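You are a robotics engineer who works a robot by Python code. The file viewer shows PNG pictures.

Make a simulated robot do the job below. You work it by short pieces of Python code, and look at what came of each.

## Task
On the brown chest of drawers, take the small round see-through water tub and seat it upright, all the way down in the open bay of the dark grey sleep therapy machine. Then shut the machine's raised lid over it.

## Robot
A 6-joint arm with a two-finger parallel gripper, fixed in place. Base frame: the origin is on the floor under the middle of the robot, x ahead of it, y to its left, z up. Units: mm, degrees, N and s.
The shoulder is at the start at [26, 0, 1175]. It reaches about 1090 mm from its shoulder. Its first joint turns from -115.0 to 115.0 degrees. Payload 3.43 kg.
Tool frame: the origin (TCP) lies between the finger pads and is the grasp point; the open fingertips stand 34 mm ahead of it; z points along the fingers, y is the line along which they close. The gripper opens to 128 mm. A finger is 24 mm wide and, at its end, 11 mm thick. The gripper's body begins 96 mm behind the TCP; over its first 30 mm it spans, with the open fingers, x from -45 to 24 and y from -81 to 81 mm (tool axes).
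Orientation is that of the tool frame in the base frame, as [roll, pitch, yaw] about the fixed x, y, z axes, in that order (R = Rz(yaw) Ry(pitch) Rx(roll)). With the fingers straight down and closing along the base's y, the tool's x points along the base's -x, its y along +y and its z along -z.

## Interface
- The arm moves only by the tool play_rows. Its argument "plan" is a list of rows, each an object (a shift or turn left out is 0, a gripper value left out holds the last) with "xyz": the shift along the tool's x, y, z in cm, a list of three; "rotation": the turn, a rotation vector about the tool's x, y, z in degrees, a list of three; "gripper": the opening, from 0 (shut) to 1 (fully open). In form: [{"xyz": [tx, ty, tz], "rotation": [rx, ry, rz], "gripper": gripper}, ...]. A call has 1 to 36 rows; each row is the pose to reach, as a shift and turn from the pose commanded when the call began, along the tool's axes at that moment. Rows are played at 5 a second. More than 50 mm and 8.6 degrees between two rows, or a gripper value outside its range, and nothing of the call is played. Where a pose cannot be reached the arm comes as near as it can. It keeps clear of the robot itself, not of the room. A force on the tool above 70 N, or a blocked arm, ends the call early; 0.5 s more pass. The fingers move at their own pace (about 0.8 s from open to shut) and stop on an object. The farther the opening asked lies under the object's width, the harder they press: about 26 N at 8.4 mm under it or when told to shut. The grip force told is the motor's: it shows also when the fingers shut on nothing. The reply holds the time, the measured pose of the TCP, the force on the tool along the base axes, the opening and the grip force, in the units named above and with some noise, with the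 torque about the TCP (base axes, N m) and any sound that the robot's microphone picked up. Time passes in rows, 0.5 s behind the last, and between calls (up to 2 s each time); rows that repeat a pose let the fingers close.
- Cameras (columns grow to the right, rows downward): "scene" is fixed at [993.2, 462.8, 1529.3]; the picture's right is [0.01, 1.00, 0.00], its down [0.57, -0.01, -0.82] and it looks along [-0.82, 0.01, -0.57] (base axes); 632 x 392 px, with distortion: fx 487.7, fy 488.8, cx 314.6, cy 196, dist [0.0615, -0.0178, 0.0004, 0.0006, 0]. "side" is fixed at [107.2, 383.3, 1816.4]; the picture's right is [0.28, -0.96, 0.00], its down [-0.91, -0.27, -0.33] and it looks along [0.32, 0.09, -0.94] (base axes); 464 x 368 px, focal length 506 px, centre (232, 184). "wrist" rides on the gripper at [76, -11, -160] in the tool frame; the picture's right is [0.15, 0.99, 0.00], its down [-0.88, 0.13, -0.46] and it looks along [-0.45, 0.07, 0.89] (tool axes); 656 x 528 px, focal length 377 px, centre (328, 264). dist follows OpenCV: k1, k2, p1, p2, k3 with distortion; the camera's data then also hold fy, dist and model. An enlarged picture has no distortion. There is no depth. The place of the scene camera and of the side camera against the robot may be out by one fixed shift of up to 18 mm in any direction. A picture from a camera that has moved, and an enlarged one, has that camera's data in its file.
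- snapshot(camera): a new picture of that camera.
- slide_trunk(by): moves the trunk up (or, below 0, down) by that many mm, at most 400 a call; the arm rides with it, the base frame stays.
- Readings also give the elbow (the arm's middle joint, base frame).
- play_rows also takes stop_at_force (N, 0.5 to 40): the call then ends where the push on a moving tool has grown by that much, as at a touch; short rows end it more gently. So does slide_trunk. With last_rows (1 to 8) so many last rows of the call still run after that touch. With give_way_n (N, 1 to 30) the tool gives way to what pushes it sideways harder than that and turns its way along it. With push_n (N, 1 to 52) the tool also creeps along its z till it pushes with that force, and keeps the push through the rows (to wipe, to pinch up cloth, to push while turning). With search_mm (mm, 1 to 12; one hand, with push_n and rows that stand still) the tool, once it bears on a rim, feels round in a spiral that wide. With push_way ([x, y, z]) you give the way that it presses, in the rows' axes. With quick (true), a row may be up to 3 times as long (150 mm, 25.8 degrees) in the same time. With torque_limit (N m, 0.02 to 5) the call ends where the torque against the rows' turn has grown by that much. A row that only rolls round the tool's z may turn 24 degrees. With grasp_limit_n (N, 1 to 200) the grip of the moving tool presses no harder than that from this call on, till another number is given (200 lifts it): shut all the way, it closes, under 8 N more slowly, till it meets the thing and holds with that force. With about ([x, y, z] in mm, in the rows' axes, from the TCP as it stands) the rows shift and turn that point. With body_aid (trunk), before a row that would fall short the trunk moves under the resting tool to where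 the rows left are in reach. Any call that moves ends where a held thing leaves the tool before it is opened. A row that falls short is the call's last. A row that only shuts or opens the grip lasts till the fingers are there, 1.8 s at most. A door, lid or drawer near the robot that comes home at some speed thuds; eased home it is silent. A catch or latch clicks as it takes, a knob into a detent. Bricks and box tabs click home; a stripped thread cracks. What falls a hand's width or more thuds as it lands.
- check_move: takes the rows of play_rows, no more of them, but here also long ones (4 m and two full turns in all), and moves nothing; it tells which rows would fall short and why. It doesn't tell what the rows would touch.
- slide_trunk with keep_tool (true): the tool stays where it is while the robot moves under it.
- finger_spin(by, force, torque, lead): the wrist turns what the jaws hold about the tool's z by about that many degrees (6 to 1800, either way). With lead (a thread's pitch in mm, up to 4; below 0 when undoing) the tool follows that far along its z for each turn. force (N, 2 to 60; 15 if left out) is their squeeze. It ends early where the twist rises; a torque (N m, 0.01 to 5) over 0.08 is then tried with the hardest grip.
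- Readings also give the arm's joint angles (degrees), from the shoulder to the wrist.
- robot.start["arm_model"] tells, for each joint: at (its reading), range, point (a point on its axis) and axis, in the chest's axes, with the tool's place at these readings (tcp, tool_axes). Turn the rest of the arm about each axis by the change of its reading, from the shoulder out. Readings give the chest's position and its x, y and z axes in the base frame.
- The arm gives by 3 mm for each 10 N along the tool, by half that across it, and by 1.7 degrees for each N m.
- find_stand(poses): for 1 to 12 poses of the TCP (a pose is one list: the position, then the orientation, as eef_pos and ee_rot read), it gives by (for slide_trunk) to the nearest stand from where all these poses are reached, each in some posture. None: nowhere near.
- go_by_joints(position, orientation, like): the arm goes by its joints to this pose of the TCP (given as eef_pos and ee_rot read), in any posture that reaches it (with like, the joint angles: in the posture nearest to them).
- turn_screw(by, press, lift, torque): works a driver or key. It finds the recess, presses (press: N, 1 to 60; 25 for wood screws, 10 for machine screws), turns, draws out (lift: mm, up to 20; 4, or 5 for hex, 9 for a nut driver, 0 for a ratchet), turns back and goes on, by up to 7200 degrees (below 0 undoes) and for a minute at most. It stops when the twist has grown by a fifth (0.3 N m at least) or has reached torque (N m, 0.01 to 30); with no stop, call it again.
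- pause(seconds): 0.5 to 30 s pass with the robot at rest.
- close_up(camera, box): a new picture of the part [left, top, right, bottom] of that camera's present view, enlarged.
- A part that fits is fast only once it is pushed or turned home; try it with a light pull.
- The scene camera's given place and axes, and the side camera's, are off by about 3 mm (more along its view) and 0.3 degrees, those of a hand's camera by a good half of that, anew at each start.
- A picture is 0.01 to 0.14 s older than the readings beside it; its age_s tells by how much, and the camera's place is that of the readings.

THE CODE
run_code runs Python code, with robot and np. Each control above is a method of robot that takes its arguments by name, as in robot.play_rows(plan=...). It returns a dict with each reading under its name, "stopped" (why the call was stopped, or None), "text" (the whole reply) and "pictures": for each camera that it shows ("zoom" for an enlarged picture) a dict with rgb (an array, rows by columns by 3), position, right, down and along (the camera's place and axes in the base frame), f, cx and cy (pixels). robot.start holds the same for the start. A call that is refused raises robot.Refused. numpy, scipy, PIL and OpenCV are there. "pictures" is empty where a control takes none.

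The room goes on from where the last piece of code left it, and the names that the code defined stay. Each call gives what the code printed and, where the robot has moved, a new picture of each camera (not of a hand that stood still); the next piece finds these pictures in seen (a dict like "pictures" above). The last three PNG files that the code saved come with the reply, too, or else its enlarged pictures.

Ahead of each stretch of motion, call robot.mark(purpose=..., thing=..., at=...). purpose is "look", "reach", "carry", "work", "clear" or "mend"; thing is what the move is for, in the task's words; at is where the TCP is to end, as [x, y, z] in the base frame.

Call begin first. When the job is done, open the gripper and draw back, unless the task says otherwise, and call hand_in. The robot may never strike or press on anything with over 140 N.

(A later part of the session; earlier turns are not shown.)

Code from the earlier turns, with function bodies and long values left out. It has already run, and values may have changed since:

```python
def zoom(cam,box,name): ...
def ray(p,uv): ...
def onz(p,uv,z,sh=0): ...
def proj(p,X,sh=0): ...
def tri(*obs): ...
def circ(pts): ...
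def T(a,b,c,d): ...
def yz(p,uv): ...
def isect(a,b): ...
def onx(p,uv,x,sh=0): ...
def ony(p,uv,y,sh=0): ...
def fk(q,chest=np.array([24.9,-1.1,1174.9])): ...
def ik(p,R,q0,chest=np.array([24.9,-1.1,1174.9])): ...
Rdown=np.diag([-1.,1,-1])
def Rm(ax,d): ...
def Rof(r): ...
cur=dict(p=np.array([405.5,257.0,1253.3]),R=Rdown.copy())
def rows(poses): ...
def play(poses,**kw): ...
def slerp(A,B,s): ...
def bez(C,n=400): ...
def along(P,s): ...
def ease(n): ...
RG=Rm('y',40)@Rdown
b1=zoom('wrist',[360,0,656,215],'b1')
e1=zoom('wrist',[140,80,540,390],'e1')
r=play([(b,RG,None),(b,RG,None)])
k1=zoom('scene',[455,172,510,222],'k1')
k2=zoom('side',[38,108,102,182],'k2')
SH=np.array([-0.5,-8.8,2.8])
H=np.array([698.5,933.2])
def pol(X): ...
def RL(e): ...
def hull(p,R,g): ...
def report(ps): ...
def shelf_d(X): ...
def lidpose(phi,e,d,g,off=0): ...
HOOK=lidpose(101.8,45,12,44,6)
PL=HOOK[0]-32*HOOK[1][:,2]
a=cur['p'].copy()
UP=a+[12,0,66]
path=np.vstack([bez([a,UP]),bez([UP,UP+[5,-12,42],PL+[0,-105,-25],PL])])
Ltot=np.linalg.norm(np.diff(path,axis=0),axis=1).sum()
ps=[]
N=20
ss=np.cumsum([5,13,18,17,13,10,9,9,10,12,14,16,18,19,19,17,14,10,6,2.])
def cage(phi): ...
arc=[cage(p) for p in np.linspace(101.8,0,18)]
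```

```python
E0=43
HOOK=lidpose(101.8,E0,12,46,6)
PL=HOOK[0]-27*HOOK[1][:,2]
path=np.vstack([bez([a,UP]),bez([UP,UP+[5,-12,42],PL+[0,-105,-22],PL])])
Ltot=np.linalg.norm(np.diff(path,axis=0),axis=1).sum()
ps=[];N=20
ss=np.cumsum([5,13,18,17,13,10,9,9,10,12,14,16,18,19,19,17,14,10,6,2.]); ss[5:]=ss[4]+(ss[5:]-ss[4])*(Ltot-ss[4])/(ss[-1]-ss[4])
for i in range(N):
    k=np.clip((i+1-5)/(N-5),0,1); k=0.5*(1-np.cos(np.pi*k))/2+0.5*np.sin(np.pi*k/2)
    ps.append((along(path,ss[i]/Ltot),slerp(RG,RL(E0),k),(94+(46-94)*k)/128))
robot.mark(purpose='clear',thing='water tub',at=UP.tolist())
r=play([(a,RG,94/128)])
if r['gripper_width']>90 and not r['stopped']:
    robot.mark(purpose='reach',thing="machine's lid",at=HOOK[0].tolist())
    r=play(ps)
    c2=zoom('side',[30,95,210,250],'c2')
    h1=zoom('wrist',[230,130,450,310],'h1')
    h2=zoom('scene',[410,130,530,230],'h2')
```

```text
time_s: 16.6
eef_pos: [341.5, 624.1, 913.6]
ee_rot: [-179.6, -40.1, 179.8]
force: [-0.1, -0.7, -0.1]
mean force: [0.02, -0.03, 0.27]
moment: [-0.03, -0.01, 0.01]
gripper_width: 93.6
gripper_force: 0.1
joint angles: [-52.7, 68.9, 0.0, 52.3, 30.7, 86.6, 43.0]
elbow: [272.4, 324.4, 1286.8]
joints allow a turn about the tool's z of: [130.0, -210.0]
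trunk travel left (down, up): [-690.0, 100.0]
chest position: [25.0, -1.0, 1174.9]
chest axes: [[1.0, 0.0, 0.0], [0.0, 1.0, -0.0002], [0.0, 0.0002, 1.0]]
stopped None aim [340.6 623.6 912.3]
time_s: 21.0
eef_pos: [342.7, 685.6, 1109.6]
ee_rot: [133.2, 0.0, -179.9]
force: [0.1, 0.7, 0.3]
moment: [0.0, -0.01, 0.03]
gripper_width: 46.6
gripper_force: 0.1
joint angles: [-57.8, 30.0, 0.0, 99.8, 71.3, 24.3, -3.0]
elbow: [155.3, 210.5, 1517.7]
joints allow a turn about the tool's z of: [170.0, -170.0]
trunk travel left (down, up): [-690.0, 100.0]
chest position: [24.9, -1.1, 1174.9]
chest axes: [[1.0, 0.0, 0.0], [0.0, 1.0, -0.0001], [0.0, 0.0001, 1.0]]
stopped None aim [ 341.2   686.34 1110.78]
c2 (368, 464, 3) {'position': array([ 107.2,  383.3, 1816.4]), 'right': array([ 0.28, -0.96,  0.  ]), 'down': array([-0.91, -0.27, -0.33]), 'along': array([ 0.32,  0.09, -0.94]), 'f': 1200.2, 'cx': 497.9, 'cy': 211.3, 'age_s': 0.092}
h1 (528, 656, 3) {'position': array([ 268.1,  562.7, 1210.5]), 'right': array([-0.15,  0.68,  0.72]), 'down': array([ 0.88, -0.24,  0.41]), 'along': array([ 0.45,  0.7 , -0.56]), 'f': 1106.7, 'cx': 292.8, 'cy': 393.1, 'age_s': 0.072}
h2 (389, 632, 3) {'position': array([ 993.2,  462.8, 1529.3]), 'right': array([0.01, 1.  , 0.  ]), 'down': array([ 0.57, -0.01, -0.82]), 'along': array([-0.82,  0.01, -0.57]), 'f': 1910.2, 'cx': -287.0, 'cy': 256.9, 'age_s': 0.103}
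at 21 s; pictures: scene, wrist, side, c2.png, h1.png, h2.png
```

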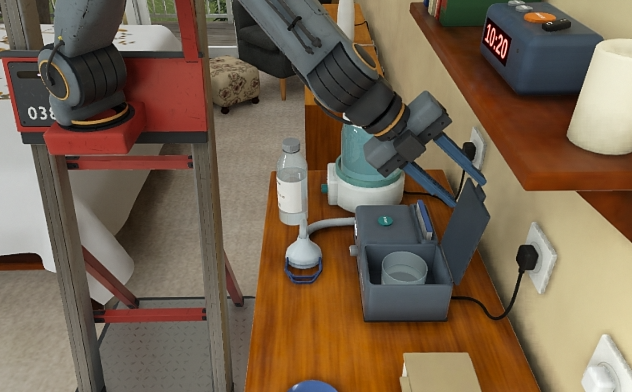

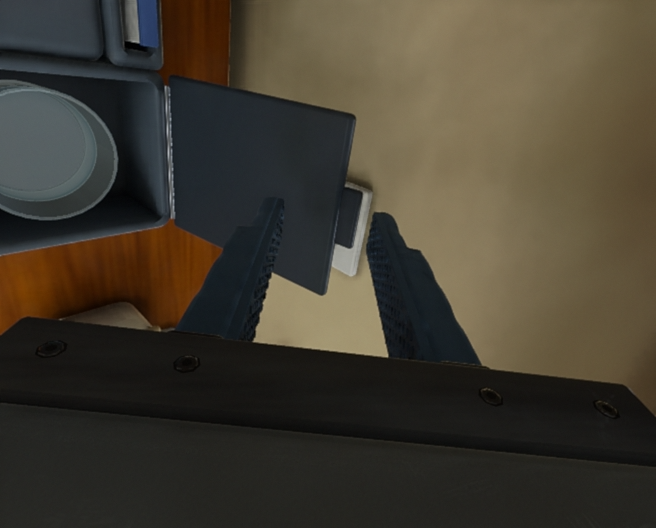

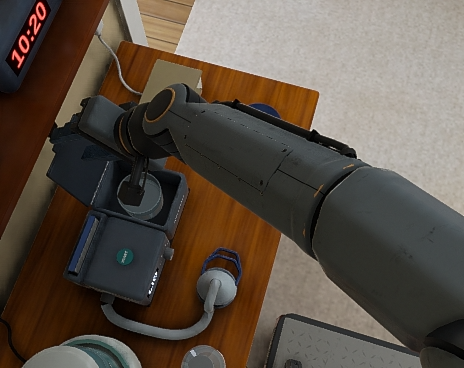

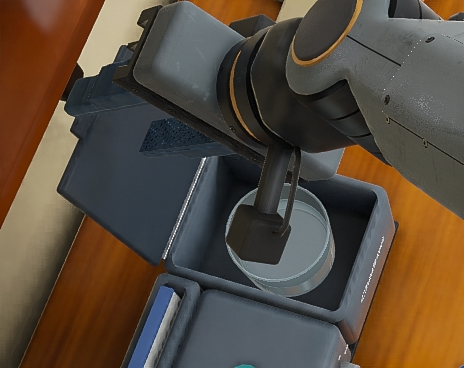

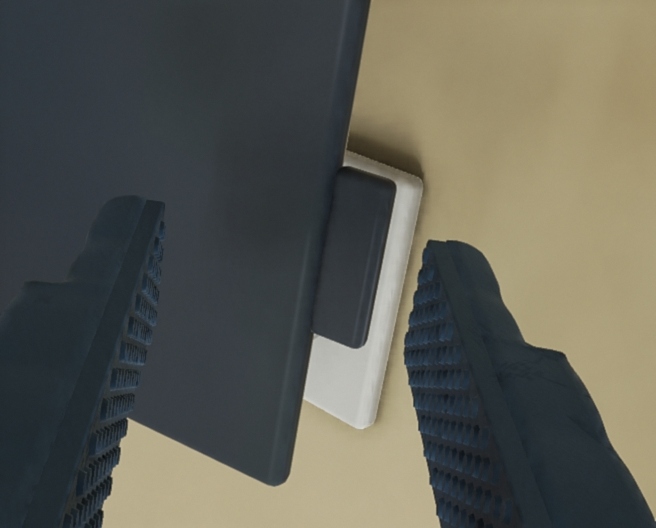

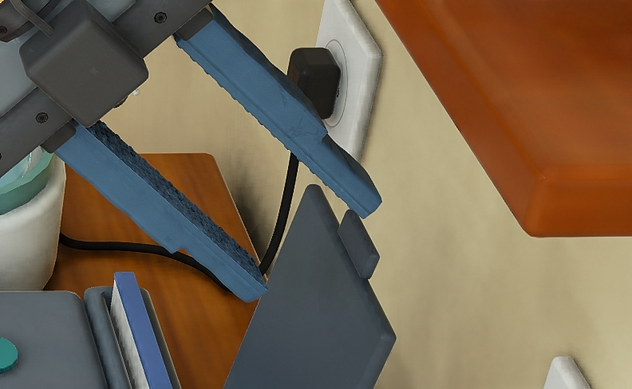

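```python
W5=seen['wrist']
print('tab',tri((h1,(388,182)),(k1,(286,94),SH),(k2,(147,208),SH)),tri((h1,(359,345)),(k1,(336,183),SH),(k2,(189,117),SH)))
print('fingertips (+x inner corners)',tri((h1,(403,360)),(h2,(363,218),SH)),onx(h2,(363,218),354.5,SH),onx(h2,(267,289),354.5,SH))
pt=np.array(r['eef_pos']);Rt=Rof(r)
for sy in(1,-1): print(pt+Rt@[-12,sy*23.3,34],proj(h1,pt+Rt@[-12,sy*23.3,34]),proj(h1,pt+Rt@[12,sy*23.3,34]))
print('hinge',tri((W5,(168,86)),(b1,(579,18)),(e1,(593,148))),tri((W5,(173,218)),(b1,(599,306))))
for z in (920,925,930): print(z,circ([onz(W5,u,z) for u in [(30,85),(70,94),(103,122),(118,160),(108,192),(85,212),(45,220),(5,209)]]))
h3=zoom('scene',[355,230,465,300],'h3')
```

```text
tab (array([ 324.5,  731. , 1089.6]), [0.3, 0.5, 0.8]) (array([ 358.1,  731. , 1090. ]), [0.5, 0.1, 0.5])
fingertips (+x inner corners) (array([ 353.7,  724.2, 1105.3]), [0.1, 0.1]) [ 354.5   723.82 1105.74] [ 354.5   690.81 1070.77]
[ 354.63  726.36 1103.31] [400.06 358.01] [425.11 240.33]
[ 354.68  694.46 1069.34] [158.39 325.34] [170.7  204.03]
hinge (array([293.3, 697.6, 934.9]), [1.0, 1.3, 1.3]) (array([390.3, 698.2, 934.3]), [0.7, 0.7])
920 [342.5  625.57  41.71   0.49]
925 [341.22 624.48  40.99   0.48]
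930 [339.94 623.4   40.27   0.47]
h3 (389, 632, 3) {'position': array([ 993.2,  462.8, 1529.3]), 'right': array([0.01, 1.  , 0.  ]), 'down': array([ 0.57, -0.01, -0.82]), 'along': array([-0.82,  0.01, -0.57]), 'f': 2725.1, 'cx': -214.2, 'cy': -188.6, 'age_s': 0.103}
at 21 s; pictures: h3.png
```

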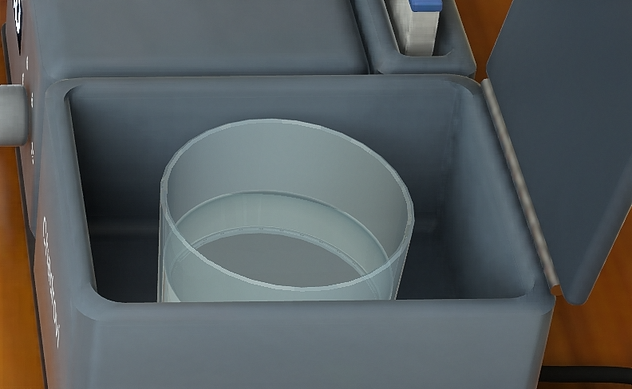

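```python
H=np.array([699.7,932.8])
def cage(phi):
    e=np.interp(phi,[0,43,101.8],[29,43,43]); al=np.radians(phi-e)
    d=np.interp(phi,[0,30,43,101.8],[12,14,15,13])
    g=(10.5+d*np.sin(al))/np.cos(al) if al>0 else 0
    return lidpose(phi,e,d,max(g,15))
HOOK=lidpose(101.8,E0,13,46,4)
a=cur['p'].copy()
ps=[(a+(HOOK[0]-a)*s,RL(E0),46/128) for s in (.15,.45,.8,1)]
phis=[101,98.5,95,91,86.5,81.5,76,70,64,58,53,49.5,48]
arc=[cage(p) for p in phis]
arc=[(p,R,arc[min(i+1,len(arc)-1)][2]) for i,(p,R,g) in enumerate(arc)]
print([round(x[2]*128) for x in arc])
robot.mark(purpose='work',thing="machine's lid",at=cage(0)[0].tolist())
r=play(ps+arc)
h1=zoom('wrist',[230,130,450,310],'h1')
h2=zoom('scene',[350,165,470,265],'h2')
```

```text
[38, 34, 31, 27, 24, 22, 19, 17, 15, 15, 15, 15, 15]
time_s: 24.1
eef_pos: [342.2, 589.9, 1072.7]
ee_rot: [132.6, 0.1, 179.9]
force: [0.3, -1.1, 0.5]
moment: [0.05, -0.02, -0.04]
gripper_width: 14.2
gripper_force: 0.0
joint angles: [-52.1, 24.7, 0.0, 115.6, 91.9, 26.8, -30.0]
elbow: [157.8, 169.4, 1539.4]
joints allow a turn about the tool's z of: [200.0, -140.0]
trunk travel left (down, up): [-690.0, 100.0]
chest position: [25.0, -1.1, 1174.9]
chest axes: [[1.0, 0.0, -0.0001], [0.0, 1.0, -0.0001], [0.0001, 0.0001, 1.0]]
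stopped in row 15: the held thing left the tool; the commanded pose is now the measured one
stopped stopped in row 15: the held thing left the tool; the commanded pose is now the measured one aim [ 341.2   575.03 1061.34]
h1 (528, 656, 3) {'position': array([ 266.1,  463.4, 1172.5]), 'right': array([-0.15,  0.67,  0.73]), 'down': array([ 0.88, -0.25,  0.41]), 'along': array([ 0.45,  0.7 , -0.55]), 'f': 1106.7, 'cx': 292.8, 'cy': 393.1, 'age_s': 0.091}
h2 (389, 632, 3) {'position': array([ 993.2,  462.8, 1529.3]), 'right': array([0.01, 1.  , 0.  ]), 'down': array([ 0.57, -0.01, -0.82]), 'along': array([-0.82,  0.01, -0.57]), 'f': 1905.6, 'cx': -54.6, 'cy': 120.7, 'age_s': 0.089}
at 24 s; pictures: scene, wrist, side, h1.png, h2.png
```

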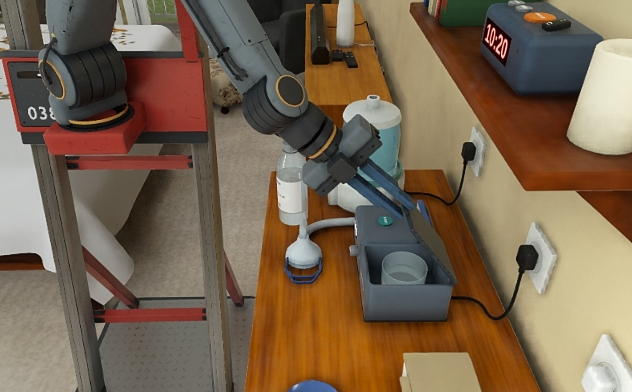

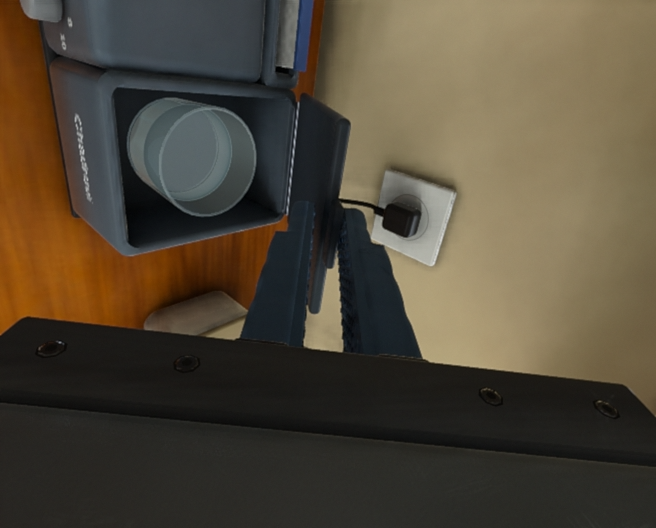

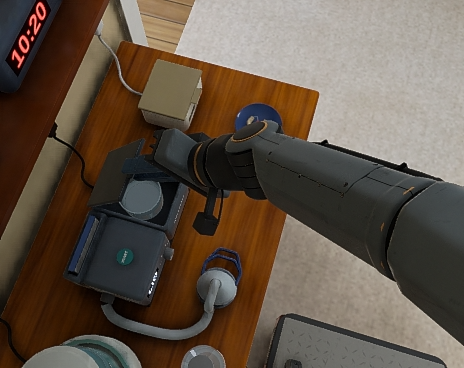

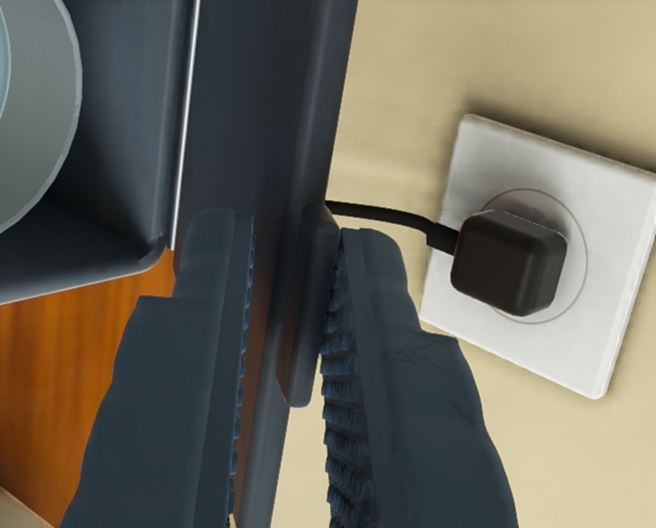

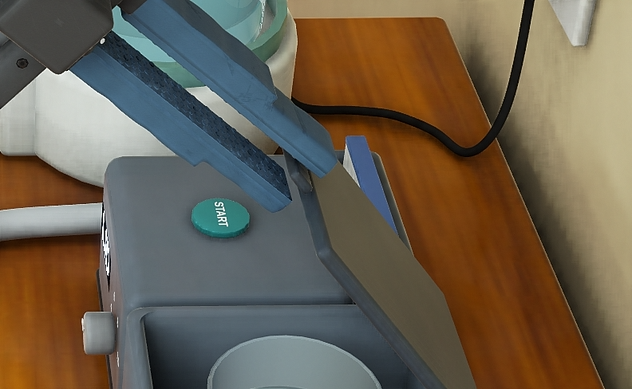

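```python
h4=zoom('scene',[385,192,430,232],'h4')
pt=np.array(r['eef_pos']);Rt=Rof(r)
for sy in(1,-1): X=pt+Rt@[-12,sy*7.1,34]; print(X,pol(X))
for n,u,x in [('upper tip',(322,177),354),('lower tip',(292,201),354),('tab tip',(297,173),358),('tab root',(308,189),358),('lid corner',(323,255),397)]:
    X=onx(h2,u,x,SH); print(n,X,pol(X),Rt.T@(X-pt))
for u,x in [((322,208),324.5),((299,403),358)]:
    X=onx(h1,u,x); print(X,pol(X),Rt.T@(X-pt))
print(tri((h1,(299,403)),(h2,(297,173),SH)))
```

```text
h4 (389, 632, 3) {'position': array([ 993.2,  462.8, 1529.3]), 'right': array([0.01, 1.  , 0.  ]), 'down': array([ 0.57, -0.01, -0.82]), 'along': array([-0.82,  0.01, -0.57]), 'f': 4762.1, 'cx': -588.2, 'cy': 38.9, 'age_s': 0.089}
[ 354.28  619.71 1054.93] (np.float64(146.0), np.float64(56.8))
[ 354.28  610.1  1044.48] (np.float64(143.2), np.float64(51.3))
upper tip [ 354.    619.17 1058.54] (np.float64(149.3), np.float64(57.4)) [-11.72   9.38  31.16]
lower tip [ 354.    607.9  1046.06] (np.float64(145.8), np.float64(51.0)) [-11.72  -7.42  31.31]
tab tip [ 358.    607.5  1063.66] (np.float64(160.1), np.float64(54.8)) [-15.75   5.26  19.11]
tab root [ 358.    612.98 1055.33] (np.float64(150.1), np.float64(54.7)) [-15.73   2.83  28.78]
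lid corner [ 397.    612.85 1051.46] (np.float64(147.0), np.float64(53.8)) [-54.72  -0.11  31.41]
[ 324.5   610.45 1056.08] (np.float64(152.2), np.float64(54.1)) [17.76  1.68 26.33]
[ 358.    603.71 1063.59] (np.float64(162.2), np.float64(53.7)) [-15.76   2.64  16.37]
(array([ 358.8,  606.5, 1063.1]), [1.3, 1.3])
at 24 s; pictures: h4.png
```

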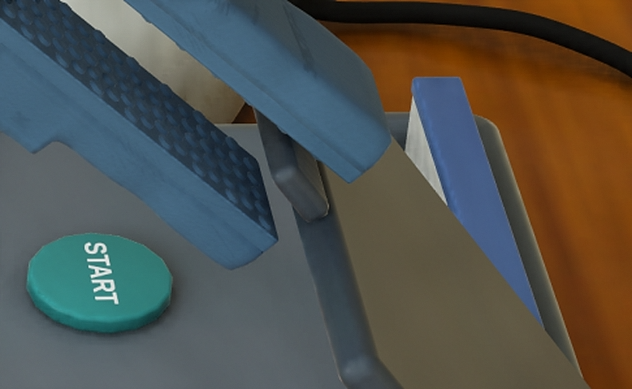

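```python
def cage2(phi):
    e=np.interp(phi,[3,54],[30,42.6])
    return lidpose(phi,e,np.interp(phi,[0,54],[15,14.6]),np.interp(phi,[10,40],[19,15]))
phis=[53,49.5,44,38,32,26,20,14.5,10,6.5,4.5]
robot.mark(purpose='work',thing="machine's lid",at=cage2(0)[0].tolist())
r=play([cage2(p) for p in phis])
if not r['stopped']:
    r=play([cage2(p) for p in np.arange(3.7,-2.5,-0.8)],stop_at_force=6)
h1=zoom('wrist',[200,60,500,330],'h1')
h2=zoom('scene',[330,225,470,330],'h2')
```

```text
time_s: 26.7
eef_pos: [338.9, 520.0, 956.6]
ee_rot: [120.4, -0.1, -180.0]
force: [1.0, -0.8, -0.5]
moment: [0.02, 0.02, -0.01]
gripper_width: 17.3
gripper_force: 0.1
joint angles: [-44.1, 38.1, 0.0, 127.4, 126.2, 50.2, -76.3]
elbow: [234.4, 202.5, 1481.4]
joints allow a turn about the tool's z of: [250.0, -90.0]
trunk travel left (down, up): [-690.0, 100.0]
chest position: [25.0, -1.2, 1174.9]
chest axes: [[1.0, 0.0, -0.0001], [0.0, 1.0, 0.0], [0.0001, 0.0, 1.0]]
stopped None aim [341.2  520.67 955.7 ]
time_s: 28.6
eef_pos: [341.7, 518.8, 946.5]
ee_rot: [119.8, -0.1, -180.0]
force: [0.1, 0.9, 1.4]
moment: [0.06, -0.05, 0.0]
gripper_width: 17.6
gripper_force: 1.0
joint angles: [-43.5, 39.8, 0.0, 127.1, 126.7, 51.7, -77.8]
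elbow: [244.2, 206.3, 1471.7]
joints allow a turn about the tool's z of: [250.0, -90.0]
trunk travel left (down, up): [-690.0, 100.0]
chest position: [24.9, -1.1, 1174.9]
chest axes: [[1.0, 0.0001, 0.0], [-0.0001, 1.0, 0.0], [0.0, 0.0, 1.0]]
heard: thud
stopped in row 7: the force on the tool changed by as much as was asked; the commanded pose now lies on the row's line, as far along as the tool got
stopped stopped in row 7: the force on the tool changed by as much as was asked; the commanded pose now lies on the row's line, as far along as the tool got aim [341.2  520.   939.25]
h1 (528, 656, 3) {'position': array([ 265.6,  375.4, 1016.2]), 'right': array([-0.14,  0.49,  0.86]), 'down': array([ 0.88, -0.33,  0.34]), 'along': array([ 0.45,  0.81, -0.38]), 'f': 737.8, 'cx': 285.0, 'cy': 398.9, 'age_s': 0.1}
h2 (389, 632, 3) {'position': array([ 993.2,  462.8, 1529.3]), 'right': array([0.01, 1.  , 0.  ]), 'down': array([ 0.57, -0.01, -0.82]), 'along': array([-0.82,  0.01, -0.57]), 'f': 1819.5, 'cx': -0.5, 'cy': -107.1, 'age_s': 0.098}
at 29 s; pictures: scene, wrist, side, h1.png, h2.png
```

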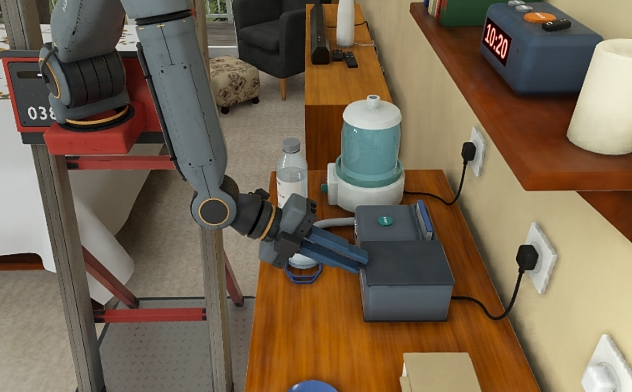

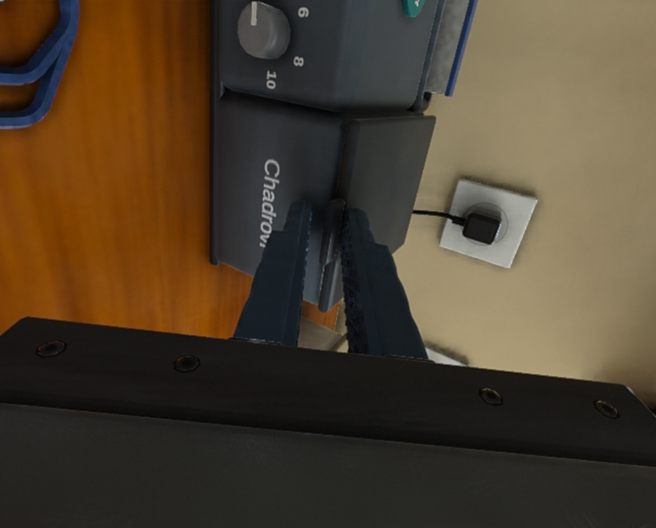

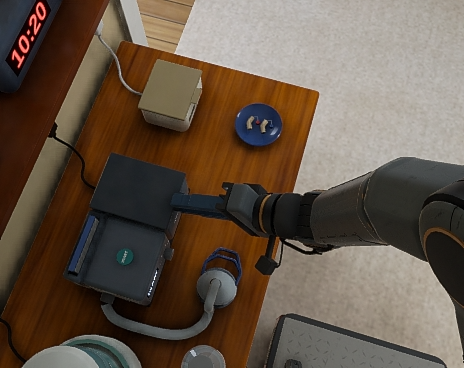

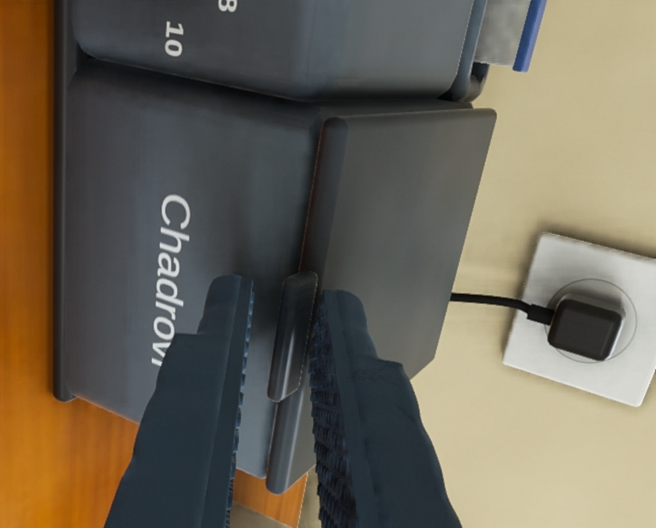

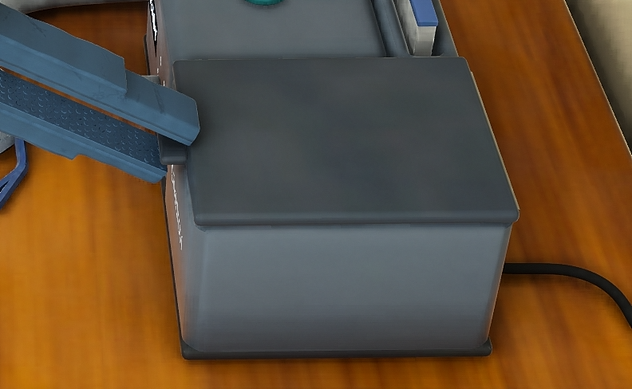

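```python
m1=zoom('scene',[352,262,462,310],'m1')
m2=zoom('side',[82,145,202,240],'m2')
m3=zoom('wrist',[295,95,385,215],'m3')
print('front far',tri((h1,(333,121)),(h2,(176,63),SH)),'front near',tri((h1,(275,490)),(h2,(199,220),SH)),'back far',tri((h1,(493,112)),(h2,(465,59),SH)),'back near',tri((h1,(434,357)),(h2,(517,214),SH)))
```

```text
m1 (389, 632, 3) {'position': array([ 993.2,  462.8, 1529.3]), 'right': array([0.01, 1.  , 0.  ]), 'down': array([ 0.57, -0.01, -0.82]), 'along': array([-0.82,  0.01, -0.57]), 'f': 2825.3, 'cx': -215.9, 'cy': -322.8, 'age_s': 0.098}
m2 (368, 464, 3) {'position': array([ 107.2,  383.3, 1816.4]), 'right': array([ 0.28, -0.96,  0.  ]), 'down': array([-0.91, -0.27, -0.33]), 'along': array([ 0.32,  0.09, -0.94]), 'f': 1954.7, 'cx': 580.0, 'cy': 151.1, 'age_s': 0.087}
m3 (528, 656, 3) {'position': array([ 265.6,  375.4, 1016.2]), 'right': array([-0.14,  0.49,  0.86]), 'down': array([ 0.88, -0.33,  0.34]), 'along': array([ 0.45,  0.81, -0.38]), 'f': 1660.1, 'cx': 275.2, 'cy': 743.6, 'age_s': 0.1}
front far (array([285. , 551.8, 933.6]), [1.0, 1.0]) front near (array([395.9, 552.1, 934.1]), [0.6, 0.6]) back far (array([285.2, 698.8, 934.7]), [1.1, 1.1]) back near (array([395.3, 698.2, 935.9]), [0.2, 0.2])
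at 29 s; pictures: m1.png, m2.png, m3.png
```

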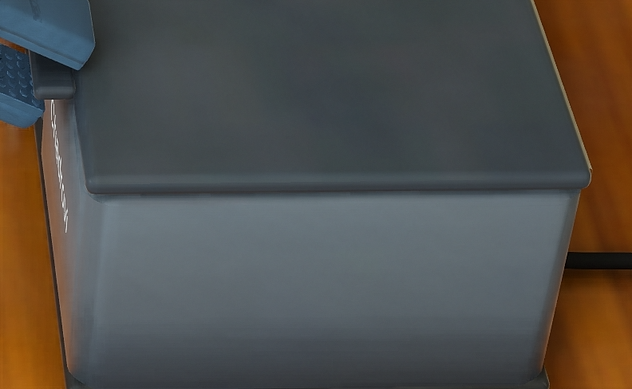

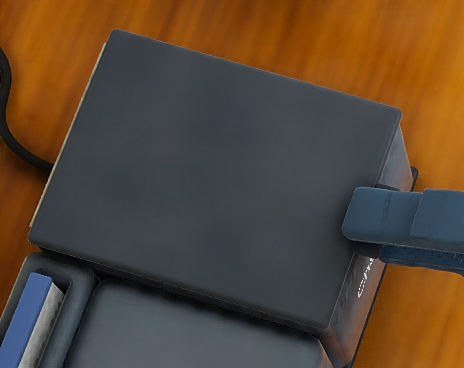

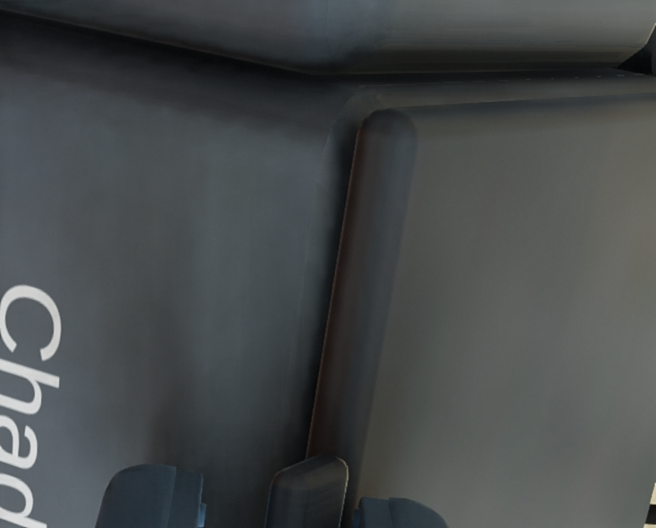

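```python
a=cur['p'].copy();Ra=cur['R'].copy()
END=a+[20,-95,115]
path=bez([a,a+[0,-60,22],END])
ps=[(along(path,s),slerp(Ra,RL(45),max(0,(s-.15)/.85)),np.interp(s,[0,.15,.9,1],[19/128,19/128,1,1])) for s in ease(10)]
ck=robot.check_move(plan=rows(ps))['text'];print(ck)
if 'every row' in ck:
    robot.mark(purpose='clear',thing="machine's lid",at=END.tolist())
    r=play(ps)
    n1=zoom('scene',[330,225,470,330],'n1')
    n2=zoom('side',[35,100,255,320],'n2')
```

```text
every row is in reach
time_s: 31.0
eef_pos: [362.3, 424.2, 1061.4]
ee_rot: [134.9, 0.0, 179.9]
force: [-0.2, 0.6, 0.1]
moment: [-0.02, 0.0, 0.0]
gripper_width: 127.9
gripper_force: 0.0
joint angles: [-36.2, 15.8, 0.0, 131.2, 86.7, 34.9, -39.8]
elbow: [151.7, 92.4, 1568.7]
joints allow a turn about the tool's z of: [210.0, -130.0]
trunk travel left (down, up): [-690.0, 100.0]
chest position: [24.9, -1.1, 1174.9]
chest axes: [[1.0, 0.0, 0.0], [0.0, 1.0, -0.0001], [0.0, 0.0001, 1.0]]
stopped None aim [ 361.7  423.8 1061.5]
n1 (389, 632, 3) {'position': array([ 993.2,  462.8, 1529.3]), 'right': array([0.01, 1.  , 0.  ]), 'down': array([ 0.57, -0.01, -0.82]), 'along': array([-0.82,  0.01, -0.57]), 'f': 1819.5, 'cx': -0.5, 'cy': -107.1, 'age_s': 0.089}
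n2 (368, 464, 3) {'position': array([ 107.2,  383.3, 1816.4]), 'right': array([ 0.28, -0.96,  0.  ]), 'down': array([-0.91, -0.27, -0.33]), 'along': array([ 0.32,  0.09, -0.94]), 'f': 845.6, 'cx': 377.5, 'cy': 140.5, 'age_s': 0.078}
at 31 s; pictures: scene, wrist, side, n1.png, n2.png
```

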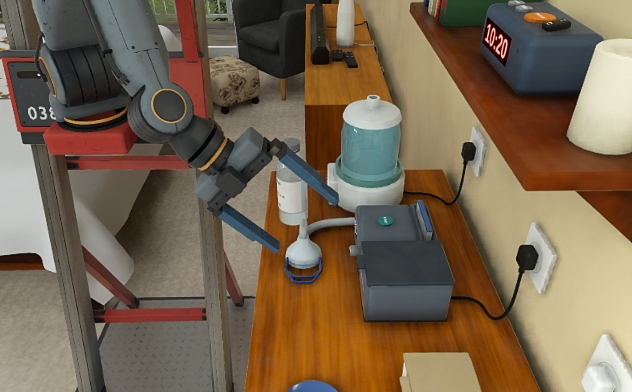

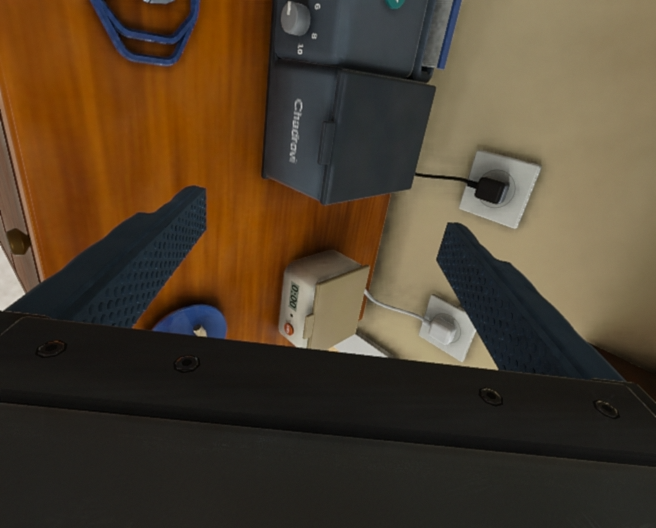

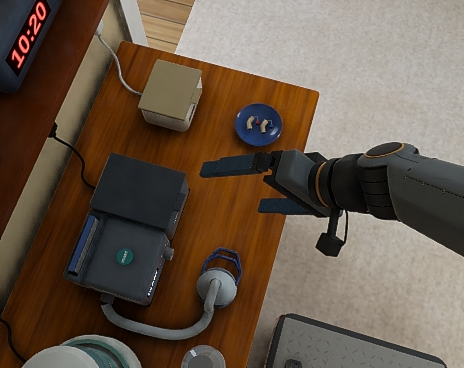

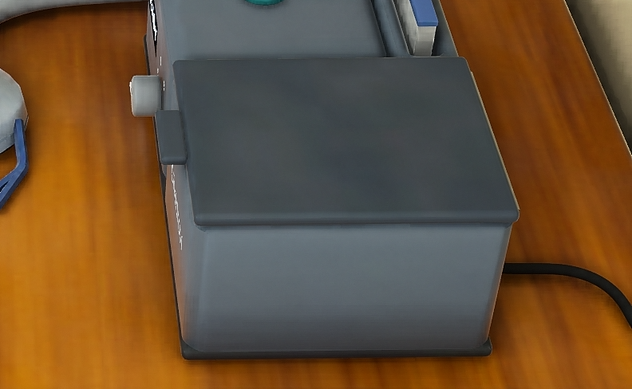

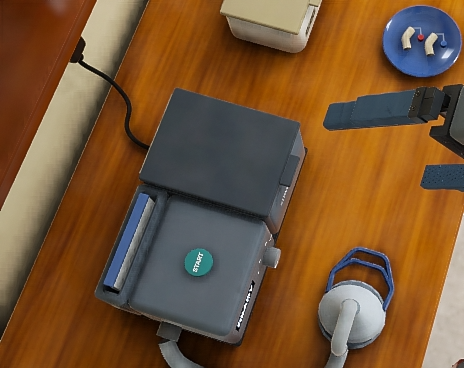

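Request:
hand_in()

```text
Handed in.
```

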